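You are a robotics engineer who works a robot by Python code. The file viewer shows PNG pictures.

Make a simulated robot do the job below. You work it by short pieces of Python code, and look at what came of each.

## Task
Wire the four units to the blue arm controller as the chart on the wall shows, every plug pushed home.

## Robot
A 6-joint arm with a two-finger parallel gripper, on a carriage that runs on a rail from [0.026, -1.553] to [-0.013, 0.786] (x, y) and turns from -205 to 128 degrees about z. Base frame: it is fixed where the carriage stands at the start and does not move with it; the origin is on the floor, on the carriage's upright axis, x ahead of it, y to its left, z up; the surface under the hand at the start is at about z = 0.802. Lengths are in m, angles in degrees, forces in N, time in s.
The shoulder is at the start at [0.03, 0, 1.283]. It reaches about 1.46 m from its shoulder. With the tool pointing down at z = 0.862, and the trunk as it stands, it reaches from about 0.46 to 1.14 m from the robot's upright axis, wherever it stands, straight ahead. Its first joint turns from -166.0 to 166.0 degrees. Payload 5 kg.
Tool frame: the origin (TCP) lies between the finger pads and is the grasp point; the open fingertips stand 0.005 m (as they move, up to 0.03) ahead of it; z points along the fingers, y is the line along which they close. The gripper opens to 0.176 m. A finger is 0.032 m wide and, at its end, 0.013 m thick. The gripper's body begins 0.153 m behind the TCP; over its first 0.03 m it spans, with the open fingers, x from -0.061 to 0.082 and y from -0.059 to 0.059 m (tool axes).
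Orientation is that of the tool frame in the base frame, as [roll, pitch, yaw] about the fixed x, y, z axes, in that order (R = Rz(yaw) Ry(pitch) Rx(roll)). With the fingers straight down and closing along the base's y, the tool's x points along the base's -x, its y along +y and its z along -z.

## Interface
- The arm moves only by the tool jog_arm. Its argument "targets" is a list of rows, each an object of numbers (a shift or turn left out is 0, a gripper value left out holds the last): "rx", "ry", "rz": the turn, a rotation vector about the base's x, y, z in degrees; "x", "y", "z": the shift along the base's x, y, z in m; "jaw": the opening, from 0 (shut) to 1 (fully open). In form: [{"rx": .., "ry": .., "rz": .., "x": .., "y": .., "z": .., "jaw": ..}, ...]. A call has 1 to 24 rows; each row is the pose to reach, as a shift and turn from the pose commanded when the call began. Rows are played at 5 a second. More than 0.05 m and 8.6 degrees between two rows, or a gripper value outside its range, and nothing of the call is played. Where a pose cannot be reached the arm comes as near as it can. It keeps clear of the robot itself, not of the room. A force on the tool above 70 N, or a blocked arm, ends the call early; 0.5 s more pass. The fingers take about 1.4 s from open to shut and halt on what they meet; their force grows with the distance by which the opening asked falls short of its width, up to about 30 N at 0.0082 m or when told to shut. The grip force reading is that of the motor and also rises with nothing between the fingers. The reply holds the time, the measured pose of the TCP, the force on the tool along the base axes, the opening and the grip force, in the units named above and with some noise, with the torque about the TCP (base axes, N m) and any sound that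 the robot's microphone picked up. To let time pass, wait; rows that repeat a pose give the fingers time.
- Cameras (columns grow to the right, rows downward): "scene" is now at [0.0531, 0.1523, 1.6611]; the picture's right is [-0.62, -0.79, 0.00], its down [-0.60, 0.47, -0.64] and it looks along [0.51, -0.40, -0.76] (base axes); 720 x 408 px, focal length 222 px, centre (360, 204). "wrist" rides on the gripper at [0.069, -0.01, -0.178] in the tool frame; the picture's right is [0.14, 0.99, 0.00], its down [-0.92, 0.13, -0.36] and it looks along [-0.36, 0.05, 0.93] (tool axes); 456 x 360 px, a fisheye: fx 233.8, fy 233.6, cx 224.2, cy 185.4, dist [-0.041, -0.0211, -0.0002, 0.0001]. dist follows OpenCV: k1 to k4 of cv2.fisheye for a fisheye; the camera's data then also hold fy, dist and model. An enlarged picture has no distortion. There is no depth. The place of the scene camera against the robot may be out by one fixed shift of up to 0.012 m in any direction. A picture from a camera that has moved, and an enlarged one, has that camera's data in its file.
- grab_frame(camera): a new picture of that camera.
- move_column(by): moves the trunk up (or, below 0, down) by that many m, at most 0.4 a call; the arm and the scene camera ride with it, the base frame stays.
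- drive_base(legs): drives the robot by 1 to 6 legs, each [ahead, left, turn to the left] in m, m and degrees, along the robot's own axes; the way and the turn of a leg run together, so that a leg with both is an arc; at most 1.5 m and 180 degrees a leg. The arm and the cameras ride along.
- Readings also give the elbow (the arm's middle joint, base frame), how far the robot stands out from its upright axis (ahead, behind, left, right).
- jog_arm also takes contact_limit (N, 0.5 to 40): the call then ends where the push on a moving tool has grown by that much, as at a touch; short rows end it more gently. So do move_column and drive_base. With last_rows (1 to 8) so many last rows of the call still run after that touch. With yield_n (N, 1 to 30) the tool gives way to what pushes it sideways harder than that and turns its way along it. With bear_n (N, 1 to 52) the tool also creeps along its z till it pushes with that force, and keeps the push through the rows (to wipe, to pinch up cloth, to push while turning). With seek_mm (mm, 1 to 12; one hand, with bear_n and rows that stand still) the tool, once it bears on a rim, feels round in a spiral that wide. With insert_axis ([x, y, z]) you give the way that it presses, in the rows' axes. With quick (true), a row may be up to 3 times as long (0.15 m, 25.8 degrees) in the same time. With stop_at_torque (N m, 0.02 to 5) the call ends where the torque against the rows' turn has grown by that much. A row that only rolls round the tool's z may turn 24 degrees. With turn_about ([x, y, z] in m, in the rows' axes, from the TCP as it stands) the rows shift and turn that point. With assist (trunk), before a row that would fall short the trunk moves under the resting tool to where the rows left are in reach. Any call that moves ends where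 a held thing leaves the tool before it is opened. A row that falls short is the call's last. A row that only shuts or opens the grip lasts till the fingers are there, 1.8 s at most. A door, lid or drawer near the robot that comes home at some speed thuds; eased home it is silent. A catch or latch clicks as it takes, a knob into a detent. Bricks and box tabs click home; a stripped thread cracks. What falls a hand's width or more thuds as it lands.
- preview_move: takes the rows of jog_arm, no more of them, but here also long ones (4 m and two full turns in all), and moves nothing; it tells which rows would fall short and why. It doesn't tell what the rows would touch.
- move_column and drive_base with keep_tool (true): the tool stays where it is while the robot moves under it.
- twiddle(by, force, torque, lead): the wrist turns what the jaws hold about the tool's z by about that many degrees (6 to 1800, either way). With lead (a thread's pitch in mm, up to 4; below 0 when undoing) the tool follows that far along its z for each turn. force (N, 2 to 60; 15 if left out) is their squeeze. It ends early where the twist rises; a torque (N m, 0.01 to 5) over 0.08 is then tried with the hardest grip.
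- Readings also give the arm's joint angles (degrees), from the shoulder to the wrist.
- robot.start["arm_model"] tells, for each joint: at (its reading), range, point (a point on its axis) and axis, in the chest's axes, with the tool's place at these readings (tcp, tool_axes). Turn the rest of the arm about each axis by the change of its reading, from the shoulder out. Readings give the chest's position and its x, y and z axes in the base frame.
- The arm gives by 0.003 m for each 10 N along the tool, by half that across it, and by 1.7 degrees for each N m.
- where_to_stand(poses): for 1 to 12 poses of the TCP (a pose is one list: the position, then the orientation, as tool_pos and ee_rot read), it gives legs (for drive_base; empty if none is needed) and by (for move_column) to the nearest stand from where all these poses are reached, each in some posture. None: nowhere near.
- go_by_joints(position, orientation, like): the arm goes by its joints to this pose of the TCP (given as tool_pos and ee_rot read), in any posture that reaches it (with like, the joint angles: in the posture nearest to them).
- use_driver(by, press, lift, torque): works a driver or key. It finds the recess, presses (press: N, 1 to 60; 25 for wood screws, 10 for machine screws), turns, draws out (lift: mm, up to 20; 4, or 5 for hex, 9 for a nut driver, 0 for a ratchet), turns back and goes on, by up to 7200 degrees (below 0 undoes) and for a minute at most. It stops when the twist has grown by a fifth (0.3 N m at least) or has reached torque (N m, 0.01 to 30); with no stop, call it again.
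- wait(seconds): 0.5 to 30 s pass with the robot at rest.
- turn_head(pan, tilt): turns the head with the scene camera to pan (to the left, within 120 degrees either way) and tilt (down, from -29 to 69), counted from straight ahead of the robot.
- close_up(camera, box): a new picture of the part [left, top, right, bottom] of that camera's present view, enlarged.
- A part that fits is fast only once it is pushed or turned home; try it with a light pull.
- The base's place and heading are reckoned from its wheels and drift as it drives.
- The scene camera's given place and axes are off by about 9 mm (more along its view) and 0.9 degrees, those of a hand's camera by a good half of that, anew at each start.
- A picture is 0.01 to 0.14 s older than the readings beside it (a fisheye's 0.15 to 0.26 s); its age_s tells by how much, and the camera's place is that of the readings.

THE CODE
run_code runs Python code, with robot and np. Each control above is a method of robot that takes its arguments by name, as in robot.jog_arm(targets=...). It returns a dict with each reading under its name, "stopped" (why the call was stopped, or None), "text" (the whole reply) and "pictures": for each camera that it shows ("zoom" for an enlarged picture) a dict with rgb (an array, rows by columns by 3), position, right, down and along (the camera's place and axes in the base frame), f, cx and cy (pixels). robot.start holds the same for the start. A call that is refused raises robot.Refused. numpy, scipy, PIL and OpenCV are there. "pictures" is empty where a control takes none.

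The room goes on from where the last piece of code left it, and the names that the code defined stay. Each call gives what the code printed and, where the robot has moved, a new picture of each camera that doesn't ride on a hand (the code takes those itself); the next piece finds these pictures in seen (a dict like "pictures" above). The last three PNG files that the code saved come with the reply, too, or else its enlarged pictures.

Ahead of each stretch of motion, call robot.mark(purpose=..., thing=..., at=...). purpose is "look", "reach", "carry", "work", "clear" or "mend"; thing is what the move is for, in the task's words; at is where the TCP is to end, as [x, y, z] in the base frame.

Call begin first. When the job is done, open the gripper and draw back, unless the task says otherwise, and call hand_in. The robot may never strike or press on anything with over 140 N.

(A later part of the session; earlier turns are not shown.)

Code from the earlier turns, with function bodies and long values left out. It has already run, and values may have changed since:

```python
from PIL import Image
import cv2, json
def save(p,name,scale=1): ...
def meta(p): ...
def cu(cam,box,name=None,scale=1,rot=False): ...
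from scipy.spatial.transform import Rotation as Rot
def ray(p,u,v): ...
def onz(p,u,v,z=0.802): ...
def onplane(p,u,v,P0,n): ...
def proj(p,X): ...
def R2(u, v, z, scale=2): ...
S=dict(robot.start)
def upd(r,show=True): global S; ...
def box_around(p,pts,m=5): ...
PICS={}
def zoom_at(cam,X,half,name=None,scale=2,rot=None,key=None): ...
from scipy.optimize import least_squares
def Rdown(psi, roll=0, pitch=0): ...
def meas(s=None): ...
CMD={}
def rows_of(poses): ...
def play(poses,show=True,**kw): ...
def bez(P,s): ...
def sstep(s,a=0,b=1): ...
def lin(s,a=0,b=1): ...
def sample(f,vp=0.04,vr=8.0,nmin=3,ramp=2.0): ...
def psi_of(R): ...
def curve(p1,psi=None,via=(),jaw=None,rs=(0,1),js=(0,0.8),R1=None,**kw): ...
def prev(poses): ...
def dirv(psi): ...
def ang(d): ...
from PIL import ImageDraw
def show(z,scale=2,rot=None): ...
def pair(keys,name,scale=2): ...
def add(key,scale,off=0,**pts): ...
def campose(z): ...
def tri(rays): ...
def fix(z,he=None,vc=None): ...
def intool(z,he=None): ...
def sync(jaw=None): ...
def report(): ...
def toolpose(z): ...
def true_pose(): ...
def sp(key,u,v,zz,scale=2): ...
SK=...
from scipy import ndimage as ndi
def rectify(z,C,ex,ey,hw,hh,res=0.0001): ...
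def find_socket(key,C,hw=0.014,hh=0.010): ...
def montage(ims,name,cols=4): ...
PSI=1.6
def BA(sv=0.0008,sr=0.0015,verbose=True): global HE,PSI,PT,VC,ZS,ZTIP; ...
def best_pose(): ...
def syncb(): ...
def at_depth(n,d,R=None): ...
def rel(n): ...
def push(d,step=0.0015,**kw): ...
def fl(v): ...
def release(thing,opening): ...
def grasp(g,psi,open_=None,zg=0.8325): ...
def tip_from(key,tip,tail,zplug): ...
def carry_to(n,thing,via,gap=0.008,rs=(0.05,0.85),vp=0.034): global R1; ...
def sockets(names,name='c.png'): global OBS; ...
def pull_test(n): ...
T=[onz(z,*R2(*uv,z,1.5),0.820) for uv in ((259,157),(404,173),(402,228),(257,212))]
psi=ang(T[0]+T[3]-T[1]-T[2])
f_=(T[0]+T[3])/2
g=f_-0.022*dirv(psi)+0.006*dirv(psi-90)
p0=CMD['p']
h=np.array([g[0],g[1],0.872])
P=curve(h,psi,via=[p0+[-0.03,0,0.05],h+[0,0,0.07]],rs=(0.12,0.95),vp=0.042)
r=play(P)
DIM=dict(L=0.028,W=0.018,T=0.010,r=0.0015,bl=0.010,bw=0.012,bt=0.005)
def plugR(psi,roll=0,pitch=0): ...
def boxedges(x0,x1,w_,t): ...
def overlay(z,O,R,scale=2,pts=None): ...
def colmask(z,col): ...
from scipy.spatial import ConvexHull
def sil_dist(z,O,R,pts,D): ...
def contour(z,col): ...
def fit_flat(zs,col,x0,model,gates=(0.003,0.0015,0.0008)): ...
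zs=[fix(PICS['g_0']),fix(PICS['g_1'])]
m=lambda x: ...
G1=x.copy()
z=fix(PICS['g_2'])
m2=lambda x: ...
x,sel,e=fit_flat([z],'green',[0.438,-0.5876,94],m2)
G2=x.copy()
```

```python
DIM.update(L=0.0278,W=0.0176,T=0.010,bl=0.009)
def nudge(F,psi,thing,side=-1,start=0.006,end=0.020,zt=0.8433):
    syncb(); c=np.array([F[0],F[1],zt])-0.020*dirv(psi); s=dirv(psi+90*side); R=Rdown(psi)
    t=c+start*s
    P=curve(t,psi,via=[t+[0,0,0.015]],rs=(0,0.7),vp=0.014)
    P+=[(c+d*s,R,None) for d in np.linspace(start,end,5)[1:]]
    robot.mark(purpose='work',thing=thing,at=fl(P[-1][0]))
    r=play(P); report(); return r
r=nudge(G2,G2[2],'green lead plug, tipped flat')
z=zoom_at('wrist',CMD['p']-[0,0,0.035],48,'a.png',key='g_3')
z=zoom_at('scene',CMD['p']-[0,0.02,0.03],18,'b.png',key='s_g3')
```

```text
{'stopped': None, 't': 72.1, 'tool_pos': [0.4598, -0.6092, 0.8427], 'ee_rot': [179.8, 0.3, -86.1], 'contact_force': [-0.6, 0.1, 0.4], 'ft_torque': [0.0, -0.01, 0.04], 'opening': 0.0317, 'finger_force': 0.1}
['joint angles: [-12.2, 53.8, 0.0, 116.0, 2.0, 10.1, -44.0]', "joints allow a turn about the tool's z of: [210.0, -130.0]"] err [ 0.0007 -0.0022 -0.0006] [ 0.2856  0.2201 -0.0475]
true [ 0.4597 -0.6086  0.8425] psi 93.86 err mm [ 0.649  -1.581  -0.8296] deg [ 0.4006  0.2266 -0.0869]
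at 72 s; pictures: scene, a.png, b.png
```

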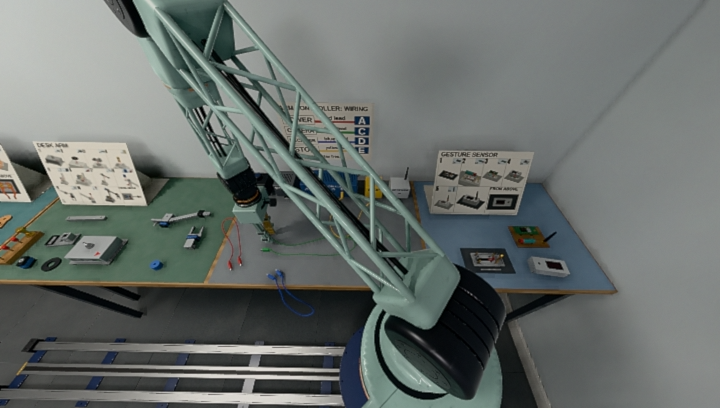

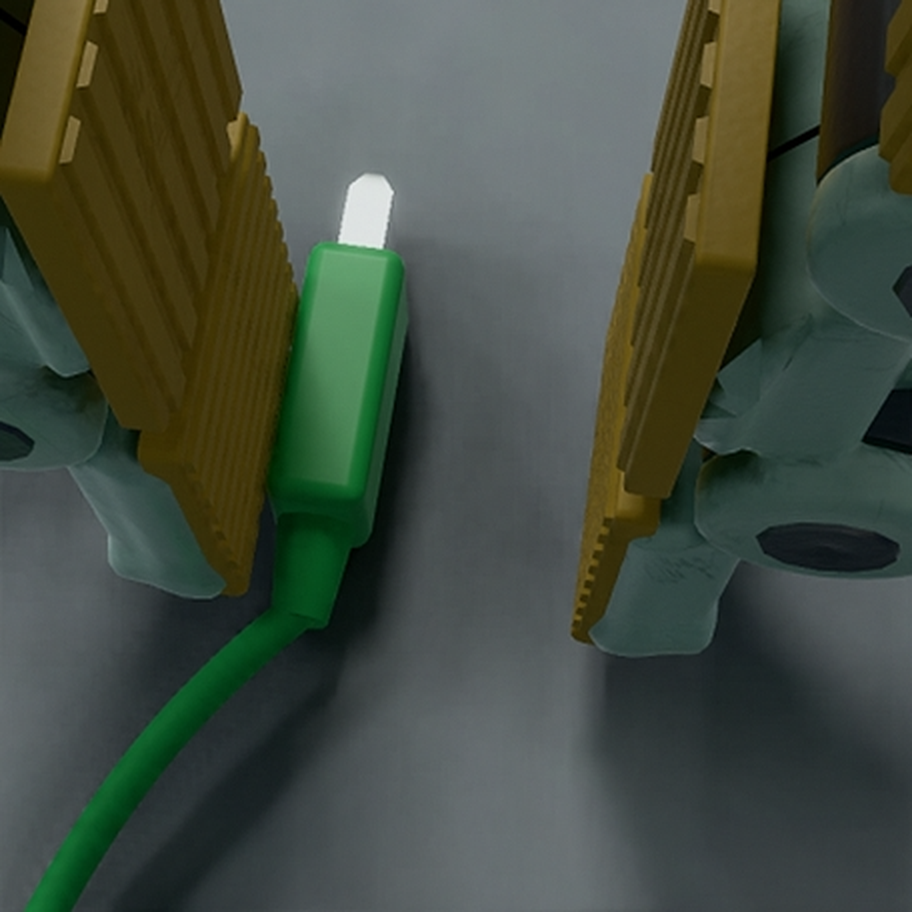

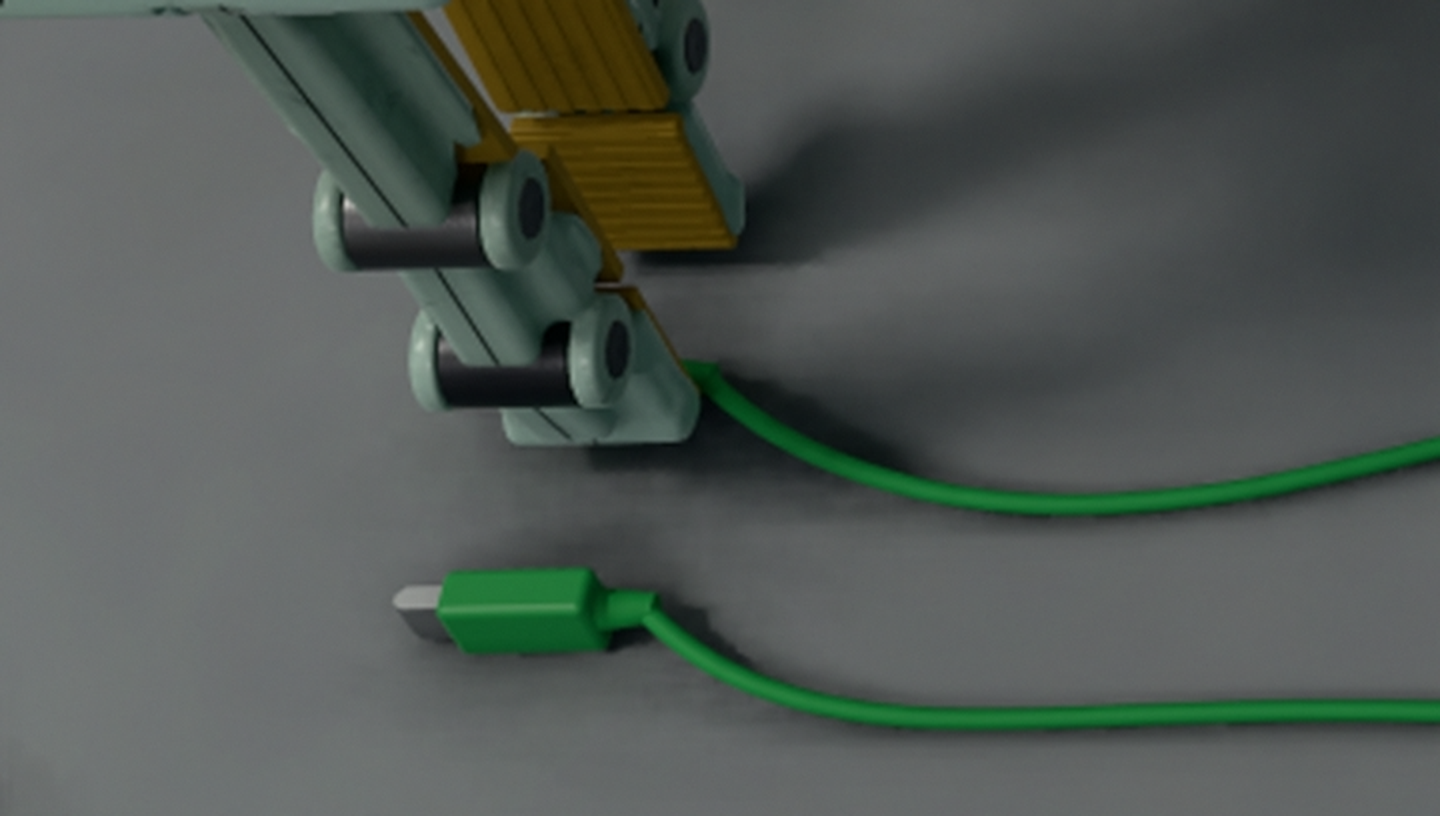

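```python
sockets(['POW','A','B'],'d.png'); BA(verbose=False); syncb()
z=fix(PICS['g_3']); x,sel,e=fit_flat([z],'green',[0.448,-0.588,94],m2); print(x,e,CMD['p'])
ZT=0.802
def pose_tip(P,psi,roll):
    R=Rdown(psi,roll); return np.array(P)-R.apply([0,0,0.0288]),R
print(Rdown(0,42).apply([0,0,1]))  # fingers point left when the hand leans right
psi=x[2]; c=np.array([x[0],x[1],ZT+0.0128])-0.017*dirv(psi)
t,R=pose_tip(c,psi,0)
robot.mark(purpose='mend',thing='green lead plug, still on edge',at=fl(t))
P=curve(t,psi,jaw=0.018/0.176,js=(0,1),nmin=3)+[(t,R,0.005/0.176)]
r=play(P); report()
z=zoom_at('wrist',CMD['p']-[0,0,0.03],44,'a.png',key='g_4')
tail=c-0.021*dirv(psi)
def lean_path(c0,psi0,c1,psi1,roll,via):
    def f(s):
        p,R=pose_tip(bez([c0,*via,c1],s),psi0+(psi1-psi0)*sstep(s,0.05,0.9),roll*sstep(s,0.1,0.95)); return p,R,None
    return sample(f,vp=0.02,vr=7.0)
psiL=52; cL=tail+0.020*dirv(psiL); cL[2]=ZT+0.018
P=lean_path(c,psi,cL,psiL,42,[c+[0,0,0.025],cL+[0,0,0.02]]); prev(P)
```

```text
A@72.1 [6.4 6.4] [ 0.714  -0.7301  0.841 ]
B@72.1 [13.2  5.7] [ 0.7149 -0.7743  0.841 ]
HE mm [-4.1415 -3.4183  3.8273] deg [-0.2154 -0.2356 -0.0205] sd [0.4566 0.311  1.1746] [0.0597 0.0792 0.0928] 
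ztip 0.0288 dz -0.0001 line [0.7154 0.0207 0.8411] psi 1.18 sd [0.0005 0.0017 0.0012] cost 48.0 87
72.1 [-0.4334 -0.2351 -0.2714] [ 0.004   0.0139 -0.0244]
[ 0.4474 -0.5887 93.7689] 0.16380685993736638 [ 0.4593 -0.6088  0.8422]
[ 0.      0.6691 -0.7431]
{'stopped': None, 't': 74.0, 'tool_pos': [0.4484, -0.6063, 0.8476], 'ee_rot': [-179.5, 0.1, -86.1], 'contact_force': [1.9, 0.8, 5.7], 'ft_torque': [0.02, 0.03, 0.04], 'opening': 0.0003, 'finger_force': 18.3}
['joint angles: [-13.5, 53.3, 0.0, 116.8, -2.2, 9.6, -38.7]', "joints allow a turn about the tool's z of: [210.0, -130.0]"] err [-0.0001 -0.0007  0.004 ] [ 0.1332 -0.4922  0.1306]
true [ 0.4485 -0.605   0.8473] psi 93.88 err mm [0.0672 0.6043 3.6783] deg [ 0.1394 -0.4663  0.1094]
12 every row is in reach
at 74 s; pictures: scene, d.png, a.png
```

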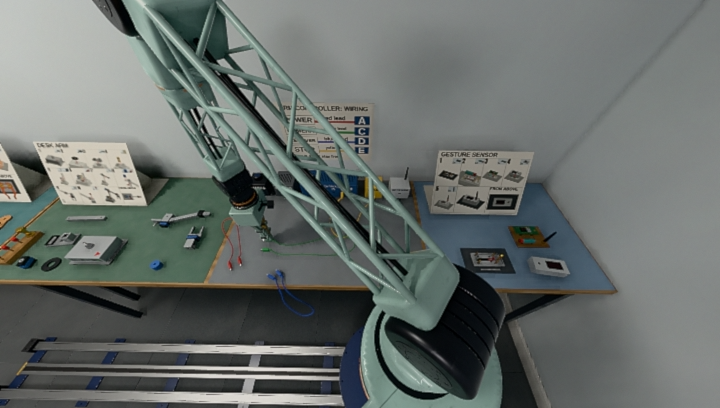

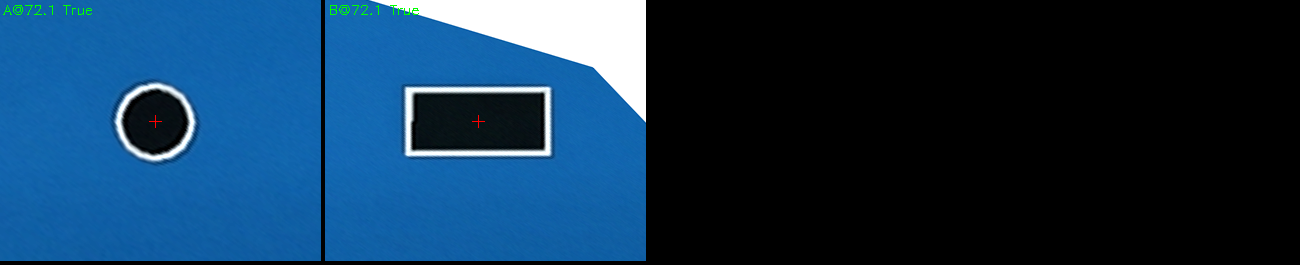

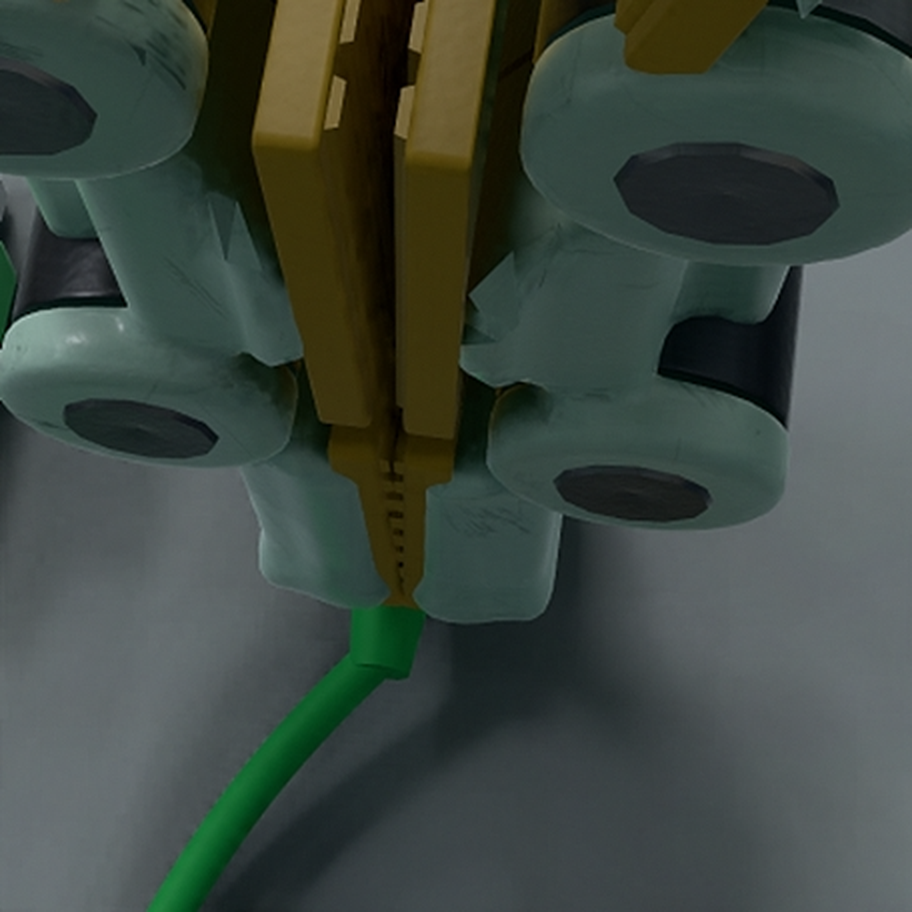

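```python
z=zoom_at('scene',CMD['p']-[0,0.01,0.03],14,'b.png',key='s_g4')
sockets(['POW','A','B'],'d.png'); BA(verbose=False); print(best_pose()[0])
p=CMD['p']+[0,0,0.006]
r=play([(p,CMD['R'],None),(p,CMD['R'],0.020/0.176)]); report()
z=zoom_at('wrist',CMD['p']-[0,0,0.035],44,'a.png',key='g_5')
```

```text
A@74.0 [6.5 6.4] [ 0.7146 -0.7301  0.8411]
B@74.0 [13.2  5.7] [ 0.7156 -0.7745  0.841 ]
HE mm [-4.0955 -3.4125  3.8578] deg [-0.2211 -0.2475 -0.0036] sd [0.4494 0.3083 1.1705] [0.0589 0.0771 0.0911] 
ztip 0.0288 dz -0.0001 line [0.7154 0.0204 0.8411] psi 1.17 sd [0.0005 0.0017 0.0012] cost 49.3 91
74.0 [-0.4485 -0.3006 -0.5261] [ 0.0151  0.0286 -0.0288]
[ 0.4481 -0.6053  0.8468]
{'stopped': None, 't': 74.7, 'tool_pos': [0.449, -0.6071, 0.8506], 'ee_rot': [-179.5, 0.1, -86.1], 'contact_force': [-0.3, 0.1, 0.9], 'ft_torque': [-0.04, 0.0, -0.01], 'opening': 0.02, 'finger_force': 0.0}
['joint angles: [-13.5, 53.0, 0.0, 116.9, -2.2, 9.8, -38.6]', "joints allow a turn about the tool's z of: [210.0, -130.0]"] err [ 0.0005 -0.0015  0.001 ] [ 0.1332 -0.4922  0.1306]
true [ 0.4489 -0.6055  0.8495] psi 93.89 err mm [ 0.4621  0.1908 -0.0609] deg [ 0.1635 -0.4984  0.1175]
at 75 s; pictures: scene, b.png, d.png, a.png
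```

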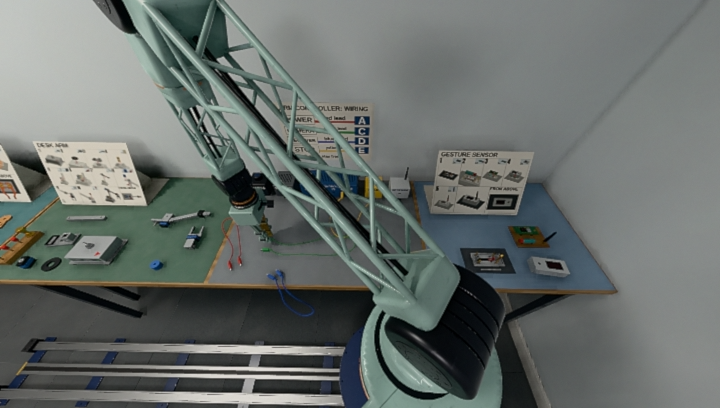

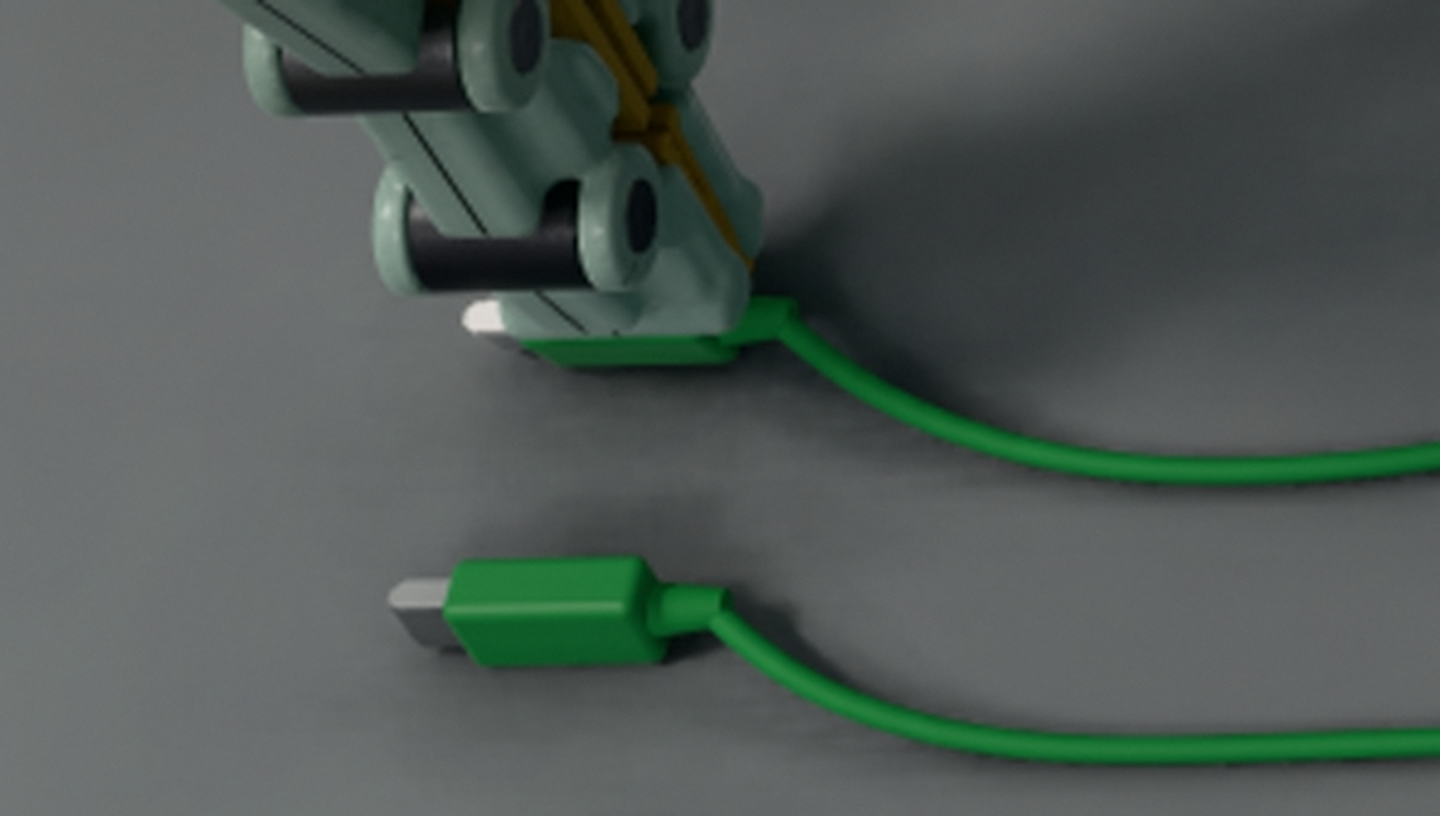

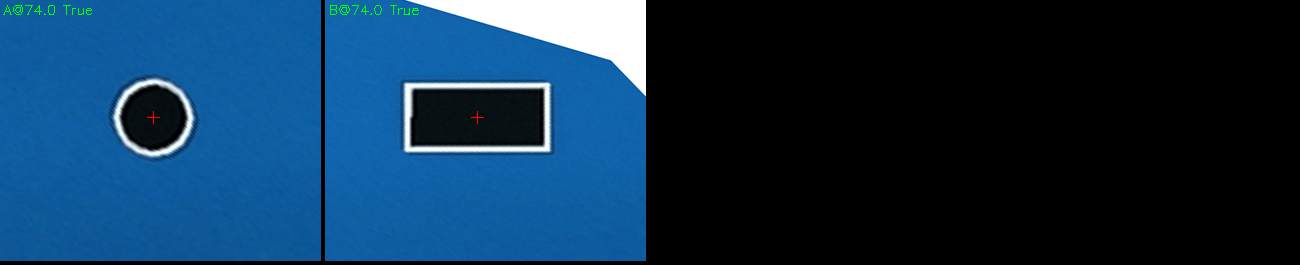

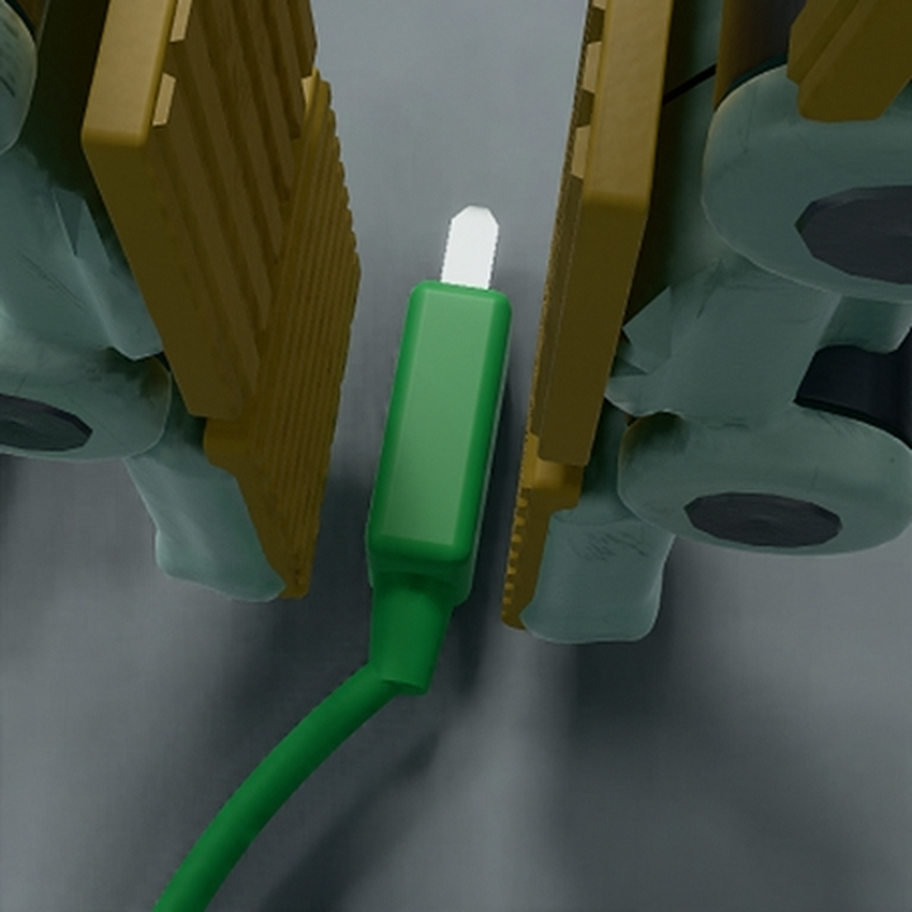

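```python
sockets(['POW','A','B'],'d.png'); BA(verbose=False); syncb()
z=fix(PICS['g_5']); x,sel,e=fit_flat([z],'green',[0.448,-0.588,94],m2); print(x,e,CMD['p']); G2=x.copy()
STROKE=[(-8,2.5),(-6,5.2),(-4,7.8),(-2,10.3),(1,13),(4.5,14),(8,13.5),(10,12.5)]
def roll_over(F,psi,thing,side=-1,gap=0.032,purpose='work',back=0.018,via=None,stroke=None):
    c=np.array([F[0],F[1],0.8308])-back*dirv(psi); s=dirv(psi+90*side); R=Rdown(psi)
    W=[c+s*(a*1e-3+gap/2)+[0,0,h*1e-3] for a,h in (stroke or STROKE)]
    P=curve(W[0],psi,via=[W[0]+[0,0,0.02]-0.002*s] if via is None else via,rs=(0,0.6),jaw=gap/0.176,js=(0,0.05),vp=0.012)
    P+=[(p,R,None) for p in W[1:]]
    robot.mark(purpose=purpose,thing=thing,at=fl(P[-1][0]))
    r=play(P,contact_limit=6); report(); return r
r=roll_over(G2,G2[2],'green lead plug, rolled flat',purpose='mend')
z=zoom_at('wrist',CMD['p']-[0,0,0.035],48,'a.png',key='g_6')
z=zoom_at('scene',CMD['p']-[0,0.02,0.03],18,'b.png',key='s_g6')
```

```text
A@74.7 [6.4 6.4] [ 0.7124 -0.7301  0.8411]
B@74.7 [13.2  5.7] [ 0.7133 -0.7741  0.8411]
HE mm [-4.0929 -3.4001  3.8232] deg [-0.2176 -0.2454 -0.0029] sd [0.4445 0.3064 1.1675] [0.0584 0.0757 0.0898] 
ztip 0.0288 dz -0.0001 line [0.7154 0.0204 0.8411] psi 1.17 sd [0.0005 0.0016 0.0012] cost 49.6 95
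74.7 [ 0.039  -0.1247  0.2606] [-0.009  -0.014  -0.0067]
[ 0.4487 -0.5881 93.042 ] 0.10331393536252881 [ 0.449  -0.6056  0.8498]
{'stopped': None, 't': 77.5, 'tool_pos': [0.474, -0.6053, 0.8434], 'ee_rot': [179.9, 0.1, -87.2], 'contact_force': [0.4, -0.2, 0.1], 'ft_torque': [0.0, 0.02, 0.03], 'opening': 0.0319, 'finger_force': 0.1}
['joint angles: [-11.6, 54.0, 0.0, 114.3, 0.2, 11.8, -41.9]', "joints allow a turn about the tool's z of: [210.0, -130.0]"] err [-0.0016 -0.0006  0.0001] [ 0.0948  0.105  -0.242 ]
true [ 0.4744 -0.6051  0.8435] psi 92.83 err mm [-1.2182 -0.4262  0.2271] deg [ 0.1186  0.051  -0.2101]
at 78 s; pictures: scene, d.png, a.png, b.png
```

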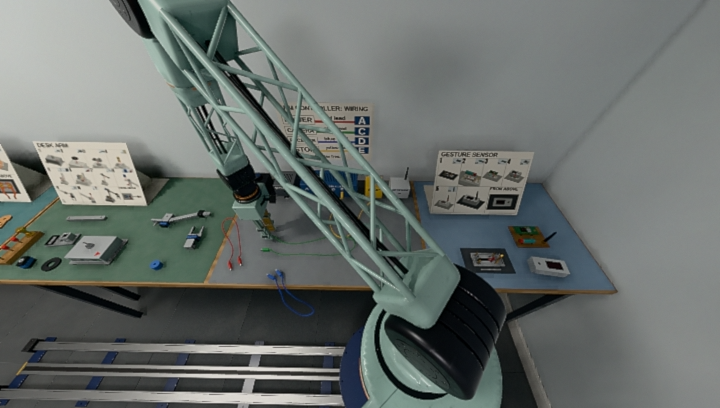

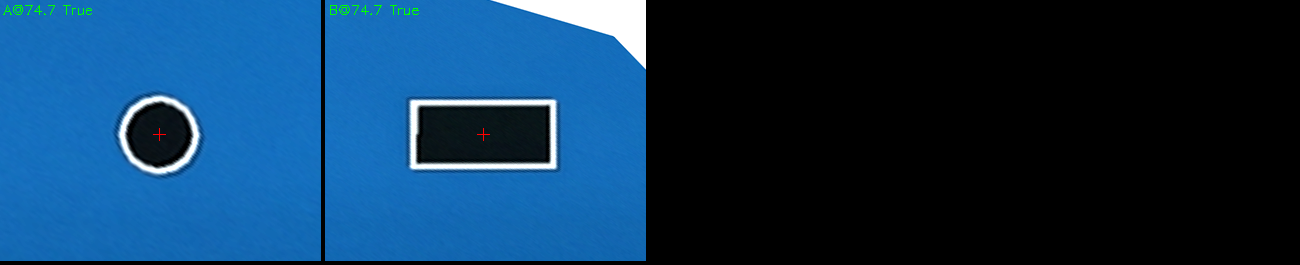

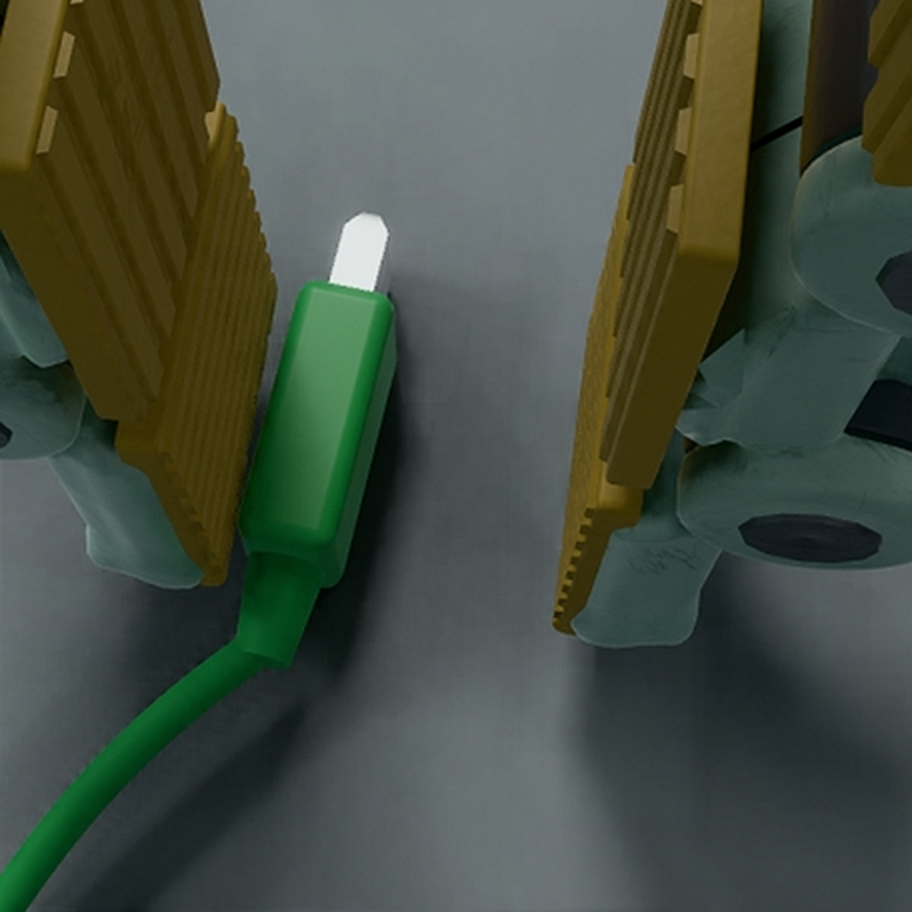

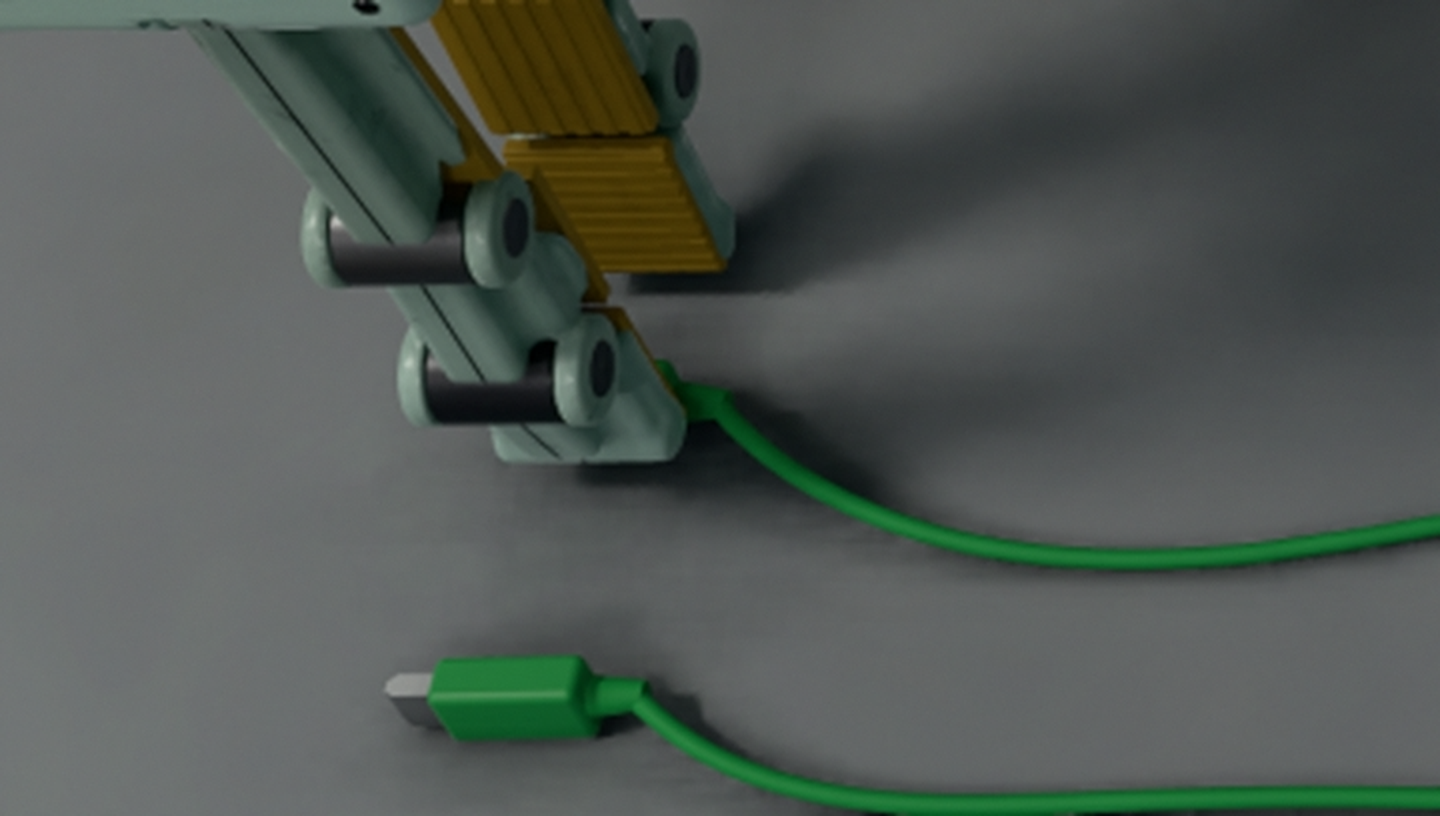

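```python
sockets(['POW','A','B'],'d.png'); BA(verbose=False); syncb()
z=fix(PICS['g_6']); x,sel,e=fit_flat([z],'green',[0.465,-0.589,87],m2); print(x,e,CMD['p']); G2=x.copy()
psi=x[2]; c=np.array([x[0],x[1],ZT+0.0095])-0.016*dirv(psi)
t,R=pose_tip(c,psi,0)
robot.mark(purpose='mend',thing='green lead plug, still on edge',at=fl(t))
P=curve(t,psi,jaw=0.020/0.176,js=(0.3,1),nmin=3)+[(t,R,0.007/0.176)]
r=play(P); report()
sockets(['POW','A','B'],'d.png'); BA(verbose=False); print(best_pose()[0])
z=zoom_at('wrist',CMD['p']-[0,0,0.03],44,'a.png',key='g_7')
psiL=40; cL=np.array([0.522,-0.638,ZT+0.0165])
P=lean_path(c,psi,cL,psiL,40,[c+[0,0,0.025],cL+[0,0,0.02]]); prev(P)
```

```text
A@77.5 [6.4 6.4] [ 0.7133 -0.7317  0.8411]
B@77.5 [13.3  5.5] [ 0.7141 -0.776   0.8411]
HE mm [-4.1434 -3.4246  3.9052] deg [-0.2211 -0.2406 -0.011 ] sd [0.4408 0.3047 1.1652] [0.058  0.0746 0.089 ] 
ztip 0.0288 dz -0.0001 line [0.7154 0.0205 0.8411] psi 1.17 sd [0.0005 0.0016 0.0012] cost 51.6 99
77.5 [ 0.0688  0.858  -0.3217] [0.0009 0.0153 0.051 ]
[ 0.4651 -0.5888 88.0516] 0.11643200296756724 [ 0.4745 -0.6042  0.8432]
{'stopped': None, 't': 79.6, 'tool_pos': [0.4656, -0.6065, 0.84], 'ee_rot': [-180.0, -0.6, -91.8], 'contact_force': [-0.2, -1.0, 0.6], 'ft_torque': [0.02, 0.0, 0.01], 'opening': 0.0101, 'finger_force': 8.1}
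['joint angles: [-12.4, 54.2, 0.0, 114.8, -1.4, 11.5, -34.8]', "joints allow a turn about the tool's z of: [210.0, -140.0]"] err [ 0.001  -0.0017 -0.0003] [-0.5997  0.0196  0.1484]
true [ 0.4652 -0.6062  0.8404] psi 88.19 err mm [ 0.6418 -1.3744  0.1147] deg [-0.4767  0.0096  0.1415]
A@79.6 [6.4 6.3] [ 0.7142 -0.7315  0.8411]
B@79.6 [13.1  5.6] [ 0.7152 -0.7759  0.8411]
HE mm [-4.1418 -3.4323  3.9748] deg [-0.2243 -0.2472 -0.0116] sd [0.4379 0.3035 1.1637] [0.0577 0.0739 0.0883] 
ztip 0.0287 dz -0.0001 line [0.7154 0.0204 0.8411] psi 1.17 sd [0.0005 0.0016 0.0012] cost 53.5 103
79.6 [-0.1367  0.5898 -0.593 ] [0.0356 0.03   0.0139]
[ 0.4651 -0.6056  0.8398]
12 every row is in reach
at 80 s; pictures: scene, d.png, a.png
```

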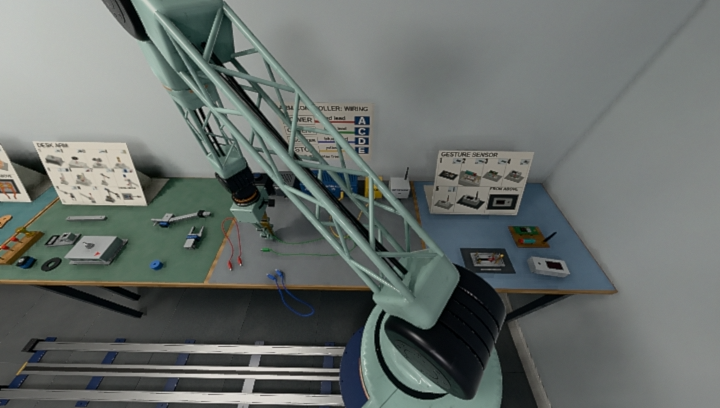

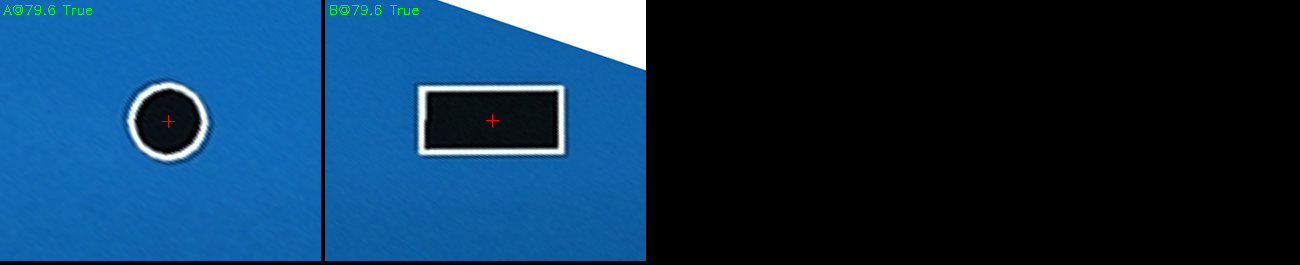

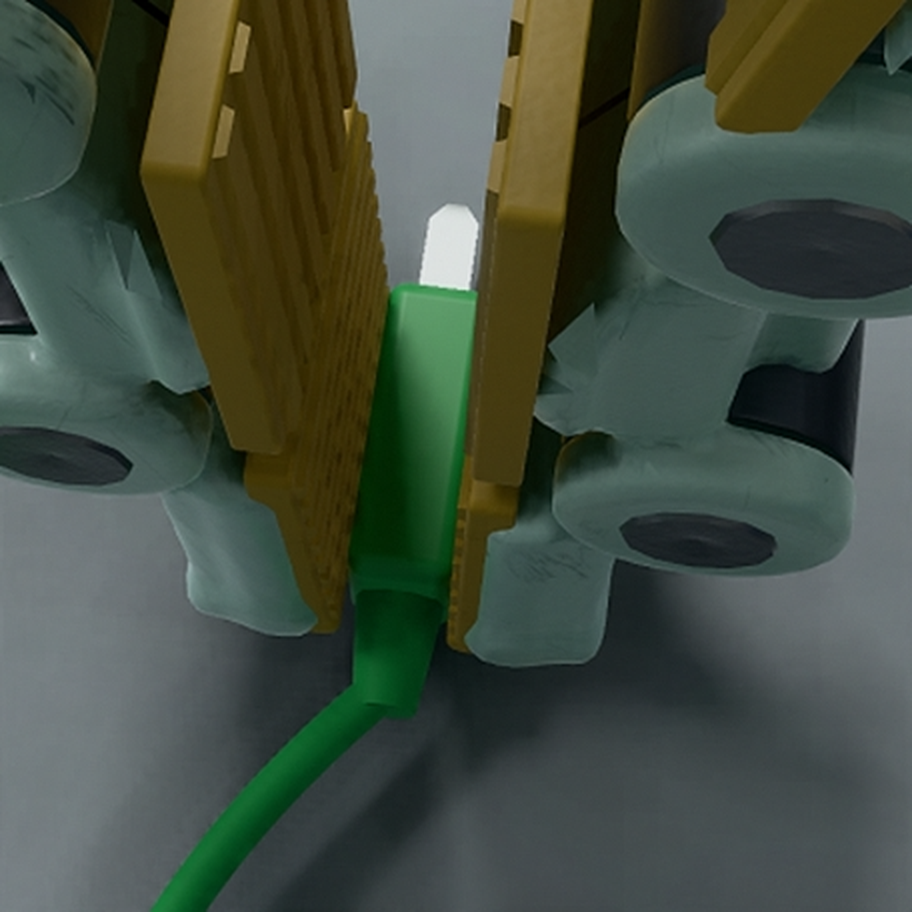

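```python
robot.mark(purpose='carry',thing='green lead plug, to be laid flat',at=fl(P[-1][0]))
r=play(P); report()
def touch_down(d=0.010,lim=1.8):
    p=CMD['p'].copy(); R=CMD['R']
    r=play([(p-[0,0,0.00125*i],R,None) for i in range(1,int(d/0.00125)+1)],contact_limit=lim)
    p,R=true_pose(); print('tip centre',p+R.apply([0,0,0.0288])); return r
r=touch_down()
p,R=true_pose(); tc=p+R.apply([0,0,0.0288])
z=zoom_at('wrist',tc,50,'a.png',key='g_8')
z=zoom_at('scene',tc-[0.01,0.01,0],14,'b.png',key='s_g8')
w=robot.grab_frame(camera='wrist')['pictures']['wrist']; save(w,'w.png',2)
```

```text
{'stopped': None, 't': 82.3, 'tool_pos': [0.5366, -0.6531, 0.8396], 'ee_rot': [139.6, -0.3, -139.5], 'contact_force': [0.1, 0.4, -0.1], 'ft_torque': [0.06, 0.02, -0.02], 'opening': 0.0101, 'finger_force': 8.4}
['joint angles: [12.3, 61.6, 0.0, 109.0, 66.6, 43.3, -76.3]', "joints allow a turn about the tool's z of: [250.0, -90.0]"] err [ 0.0027 -0.0009 -0.001 ] [0.1115 0.4874 0.4989]
true [ 0.5358 -0.6528  0.84  ] psi 40.49 err mm [ 1.9047 -0.6176 -0.5628] deg [0.115  0.4847 0.4862]
{'stopped': "stopped in row 7: the force on the tool changed by as much as was asked; the commanded pose now lies on the row's line, as far along as the tool got", 't': 84.2, 'tool_pos': [0.5341, -0.654, 0.8348], 'ee_rot': [140.0, -0.4, -139.5], 'contact_force': [-0.6, -0.1, 0.2], 'ft_torque': [0.0, 0.02, 0.03], 'opening': 0.0101, 'finger_force': 8.2}
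['joint angles: [12.1, 62.1, 0.0, 108.9, 67.0, 42.9, -76.6]', "joints allow a turn about the tool's z of: [250.0, -90.0]", "stopped in row 7: the force on the tool changed by as much as was asked; the commanded pose now lies on the row's line, as far along as the tool got"] err [ 0.0002 -0.0018  0.0042] [-0.2585  0.3053  0.5   ]
tip centre [ 0.5228 -0.6395  0.8121]
at 84 s; pictures: scene, a.png, b.png, w.png
```

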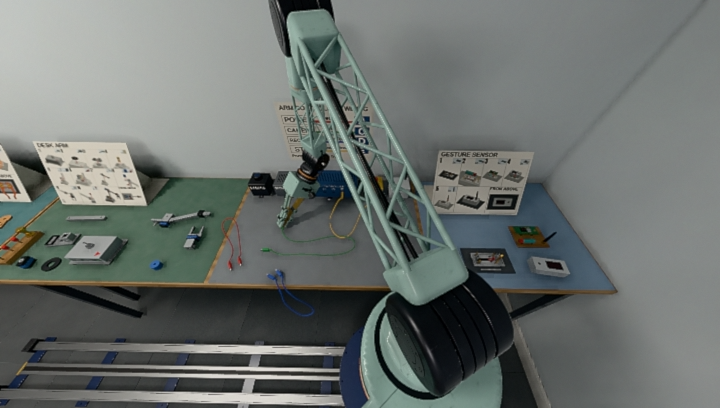

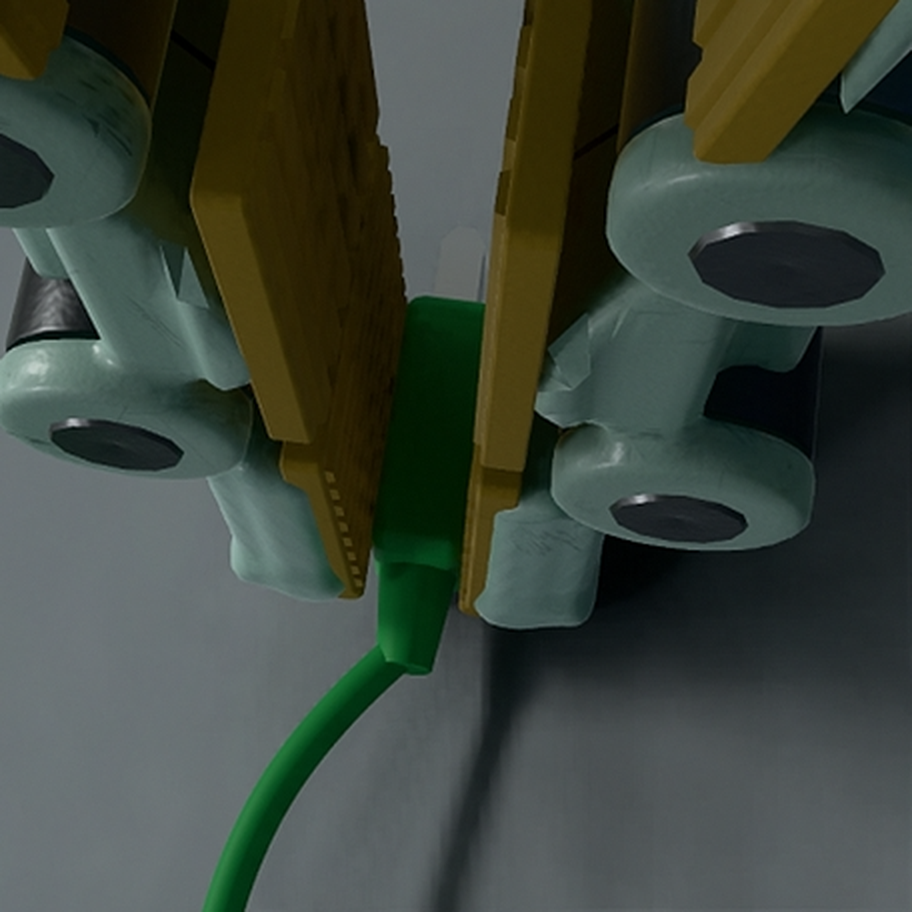

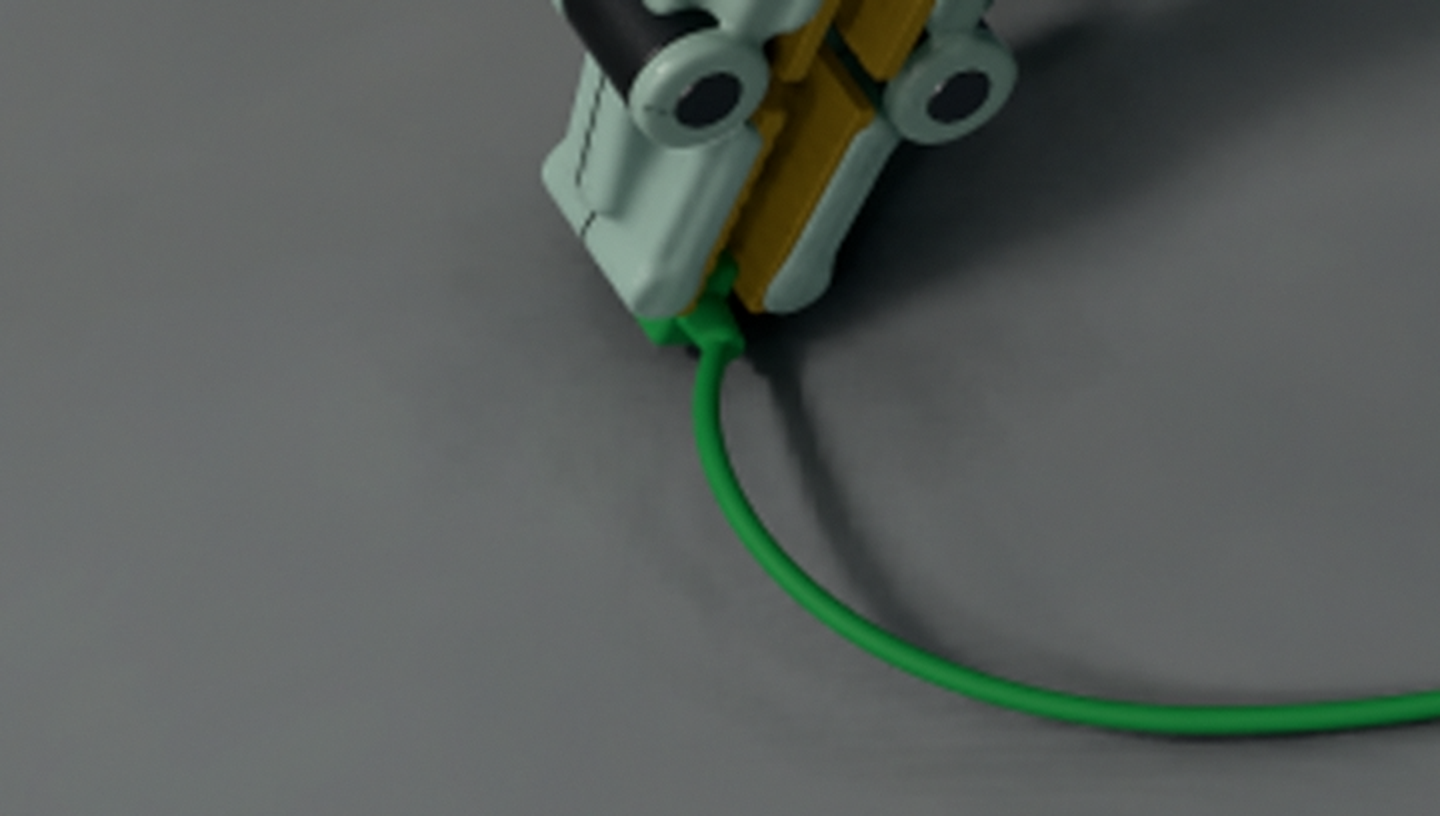

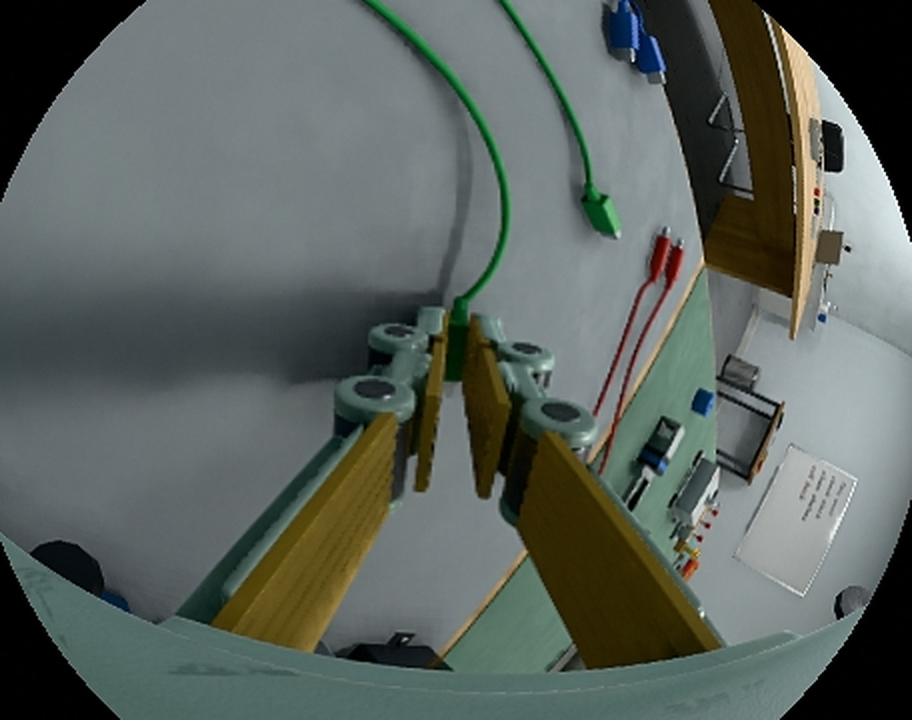

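```python
LAY=[(1,16,35,15),(3,16.3,29,18),(5.5,16,22,23),(8,15.2,15,28),(9.3,14.3,8,32),(9.8,13.8,3,32),(10,13.6,0,32)]
def lay_down(psi,thing,l=0.011,roll=40,lay=None):
    p,R=CMD['p'],CMD['R']; s=dirv(psi-90)
    piv=p+R.apply([0,-0.005,0.0268+l]); print('pivot',piv); piv[2]=0.5*(piv[2]+ZT)
    P=[(p,R,0.0125/0.176)]
    for a,h,th,g_ in (lay or LAY):
        Rr=Rdown(psi,th); P.append((piv+s*a*1e-3+[0,0,h*1e-3]-Rr.apply([0,g_*5e-4,0.0268]),Rr,g_/176))
    robot.mark(purpose='carry',thing=thing,at=fl(P[-1][0]))
    r=play(P,contact_limit=10); report(); return piv
piv=lay_down(psiL,'green lead plug, laid flat')
z=zoom_at('wrist',CMD['p']-[0,0,0.035],48,'a.png',key='g_9')
z=zoom_at('scene',CMD['p']-[0.01,0.01,0.03],14,'b.png',key='s_g9')
```

```text
pivot [ 0.5215 -0.638   0.802 ]
{'stopped': None, 't': 86.4, 'tool_pos': [0.5394, -0.6581, 0.8423], 'ee_rot': [179.6, 0.3, -140.4], 'contact_force': [0.7, -0.3, 0.3], 'ft_torque': [0.06, 0.08, 0.04], 'opening': 0.0327, 'finger_force': 0.1}
['joint angles: [-4.7, 54.2, 0.0, 114.0, 1.1, 11.5, 3.6]', "joints allow a turn about the tool's z of: [170.0, -180.0]"] err [ 0.0012 -0.0002 -0.0001] [ 0.4993  0.0256 -0.399 ]
true [ 0.5387 -0.658   0.8421] psi 39.61 err mm [ 0.5615 -0.1092 -0.3017] deg [ 0.4703 -0.0832 -0.3907]
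at 87 s; pictures: scene, a.png, b.png
```

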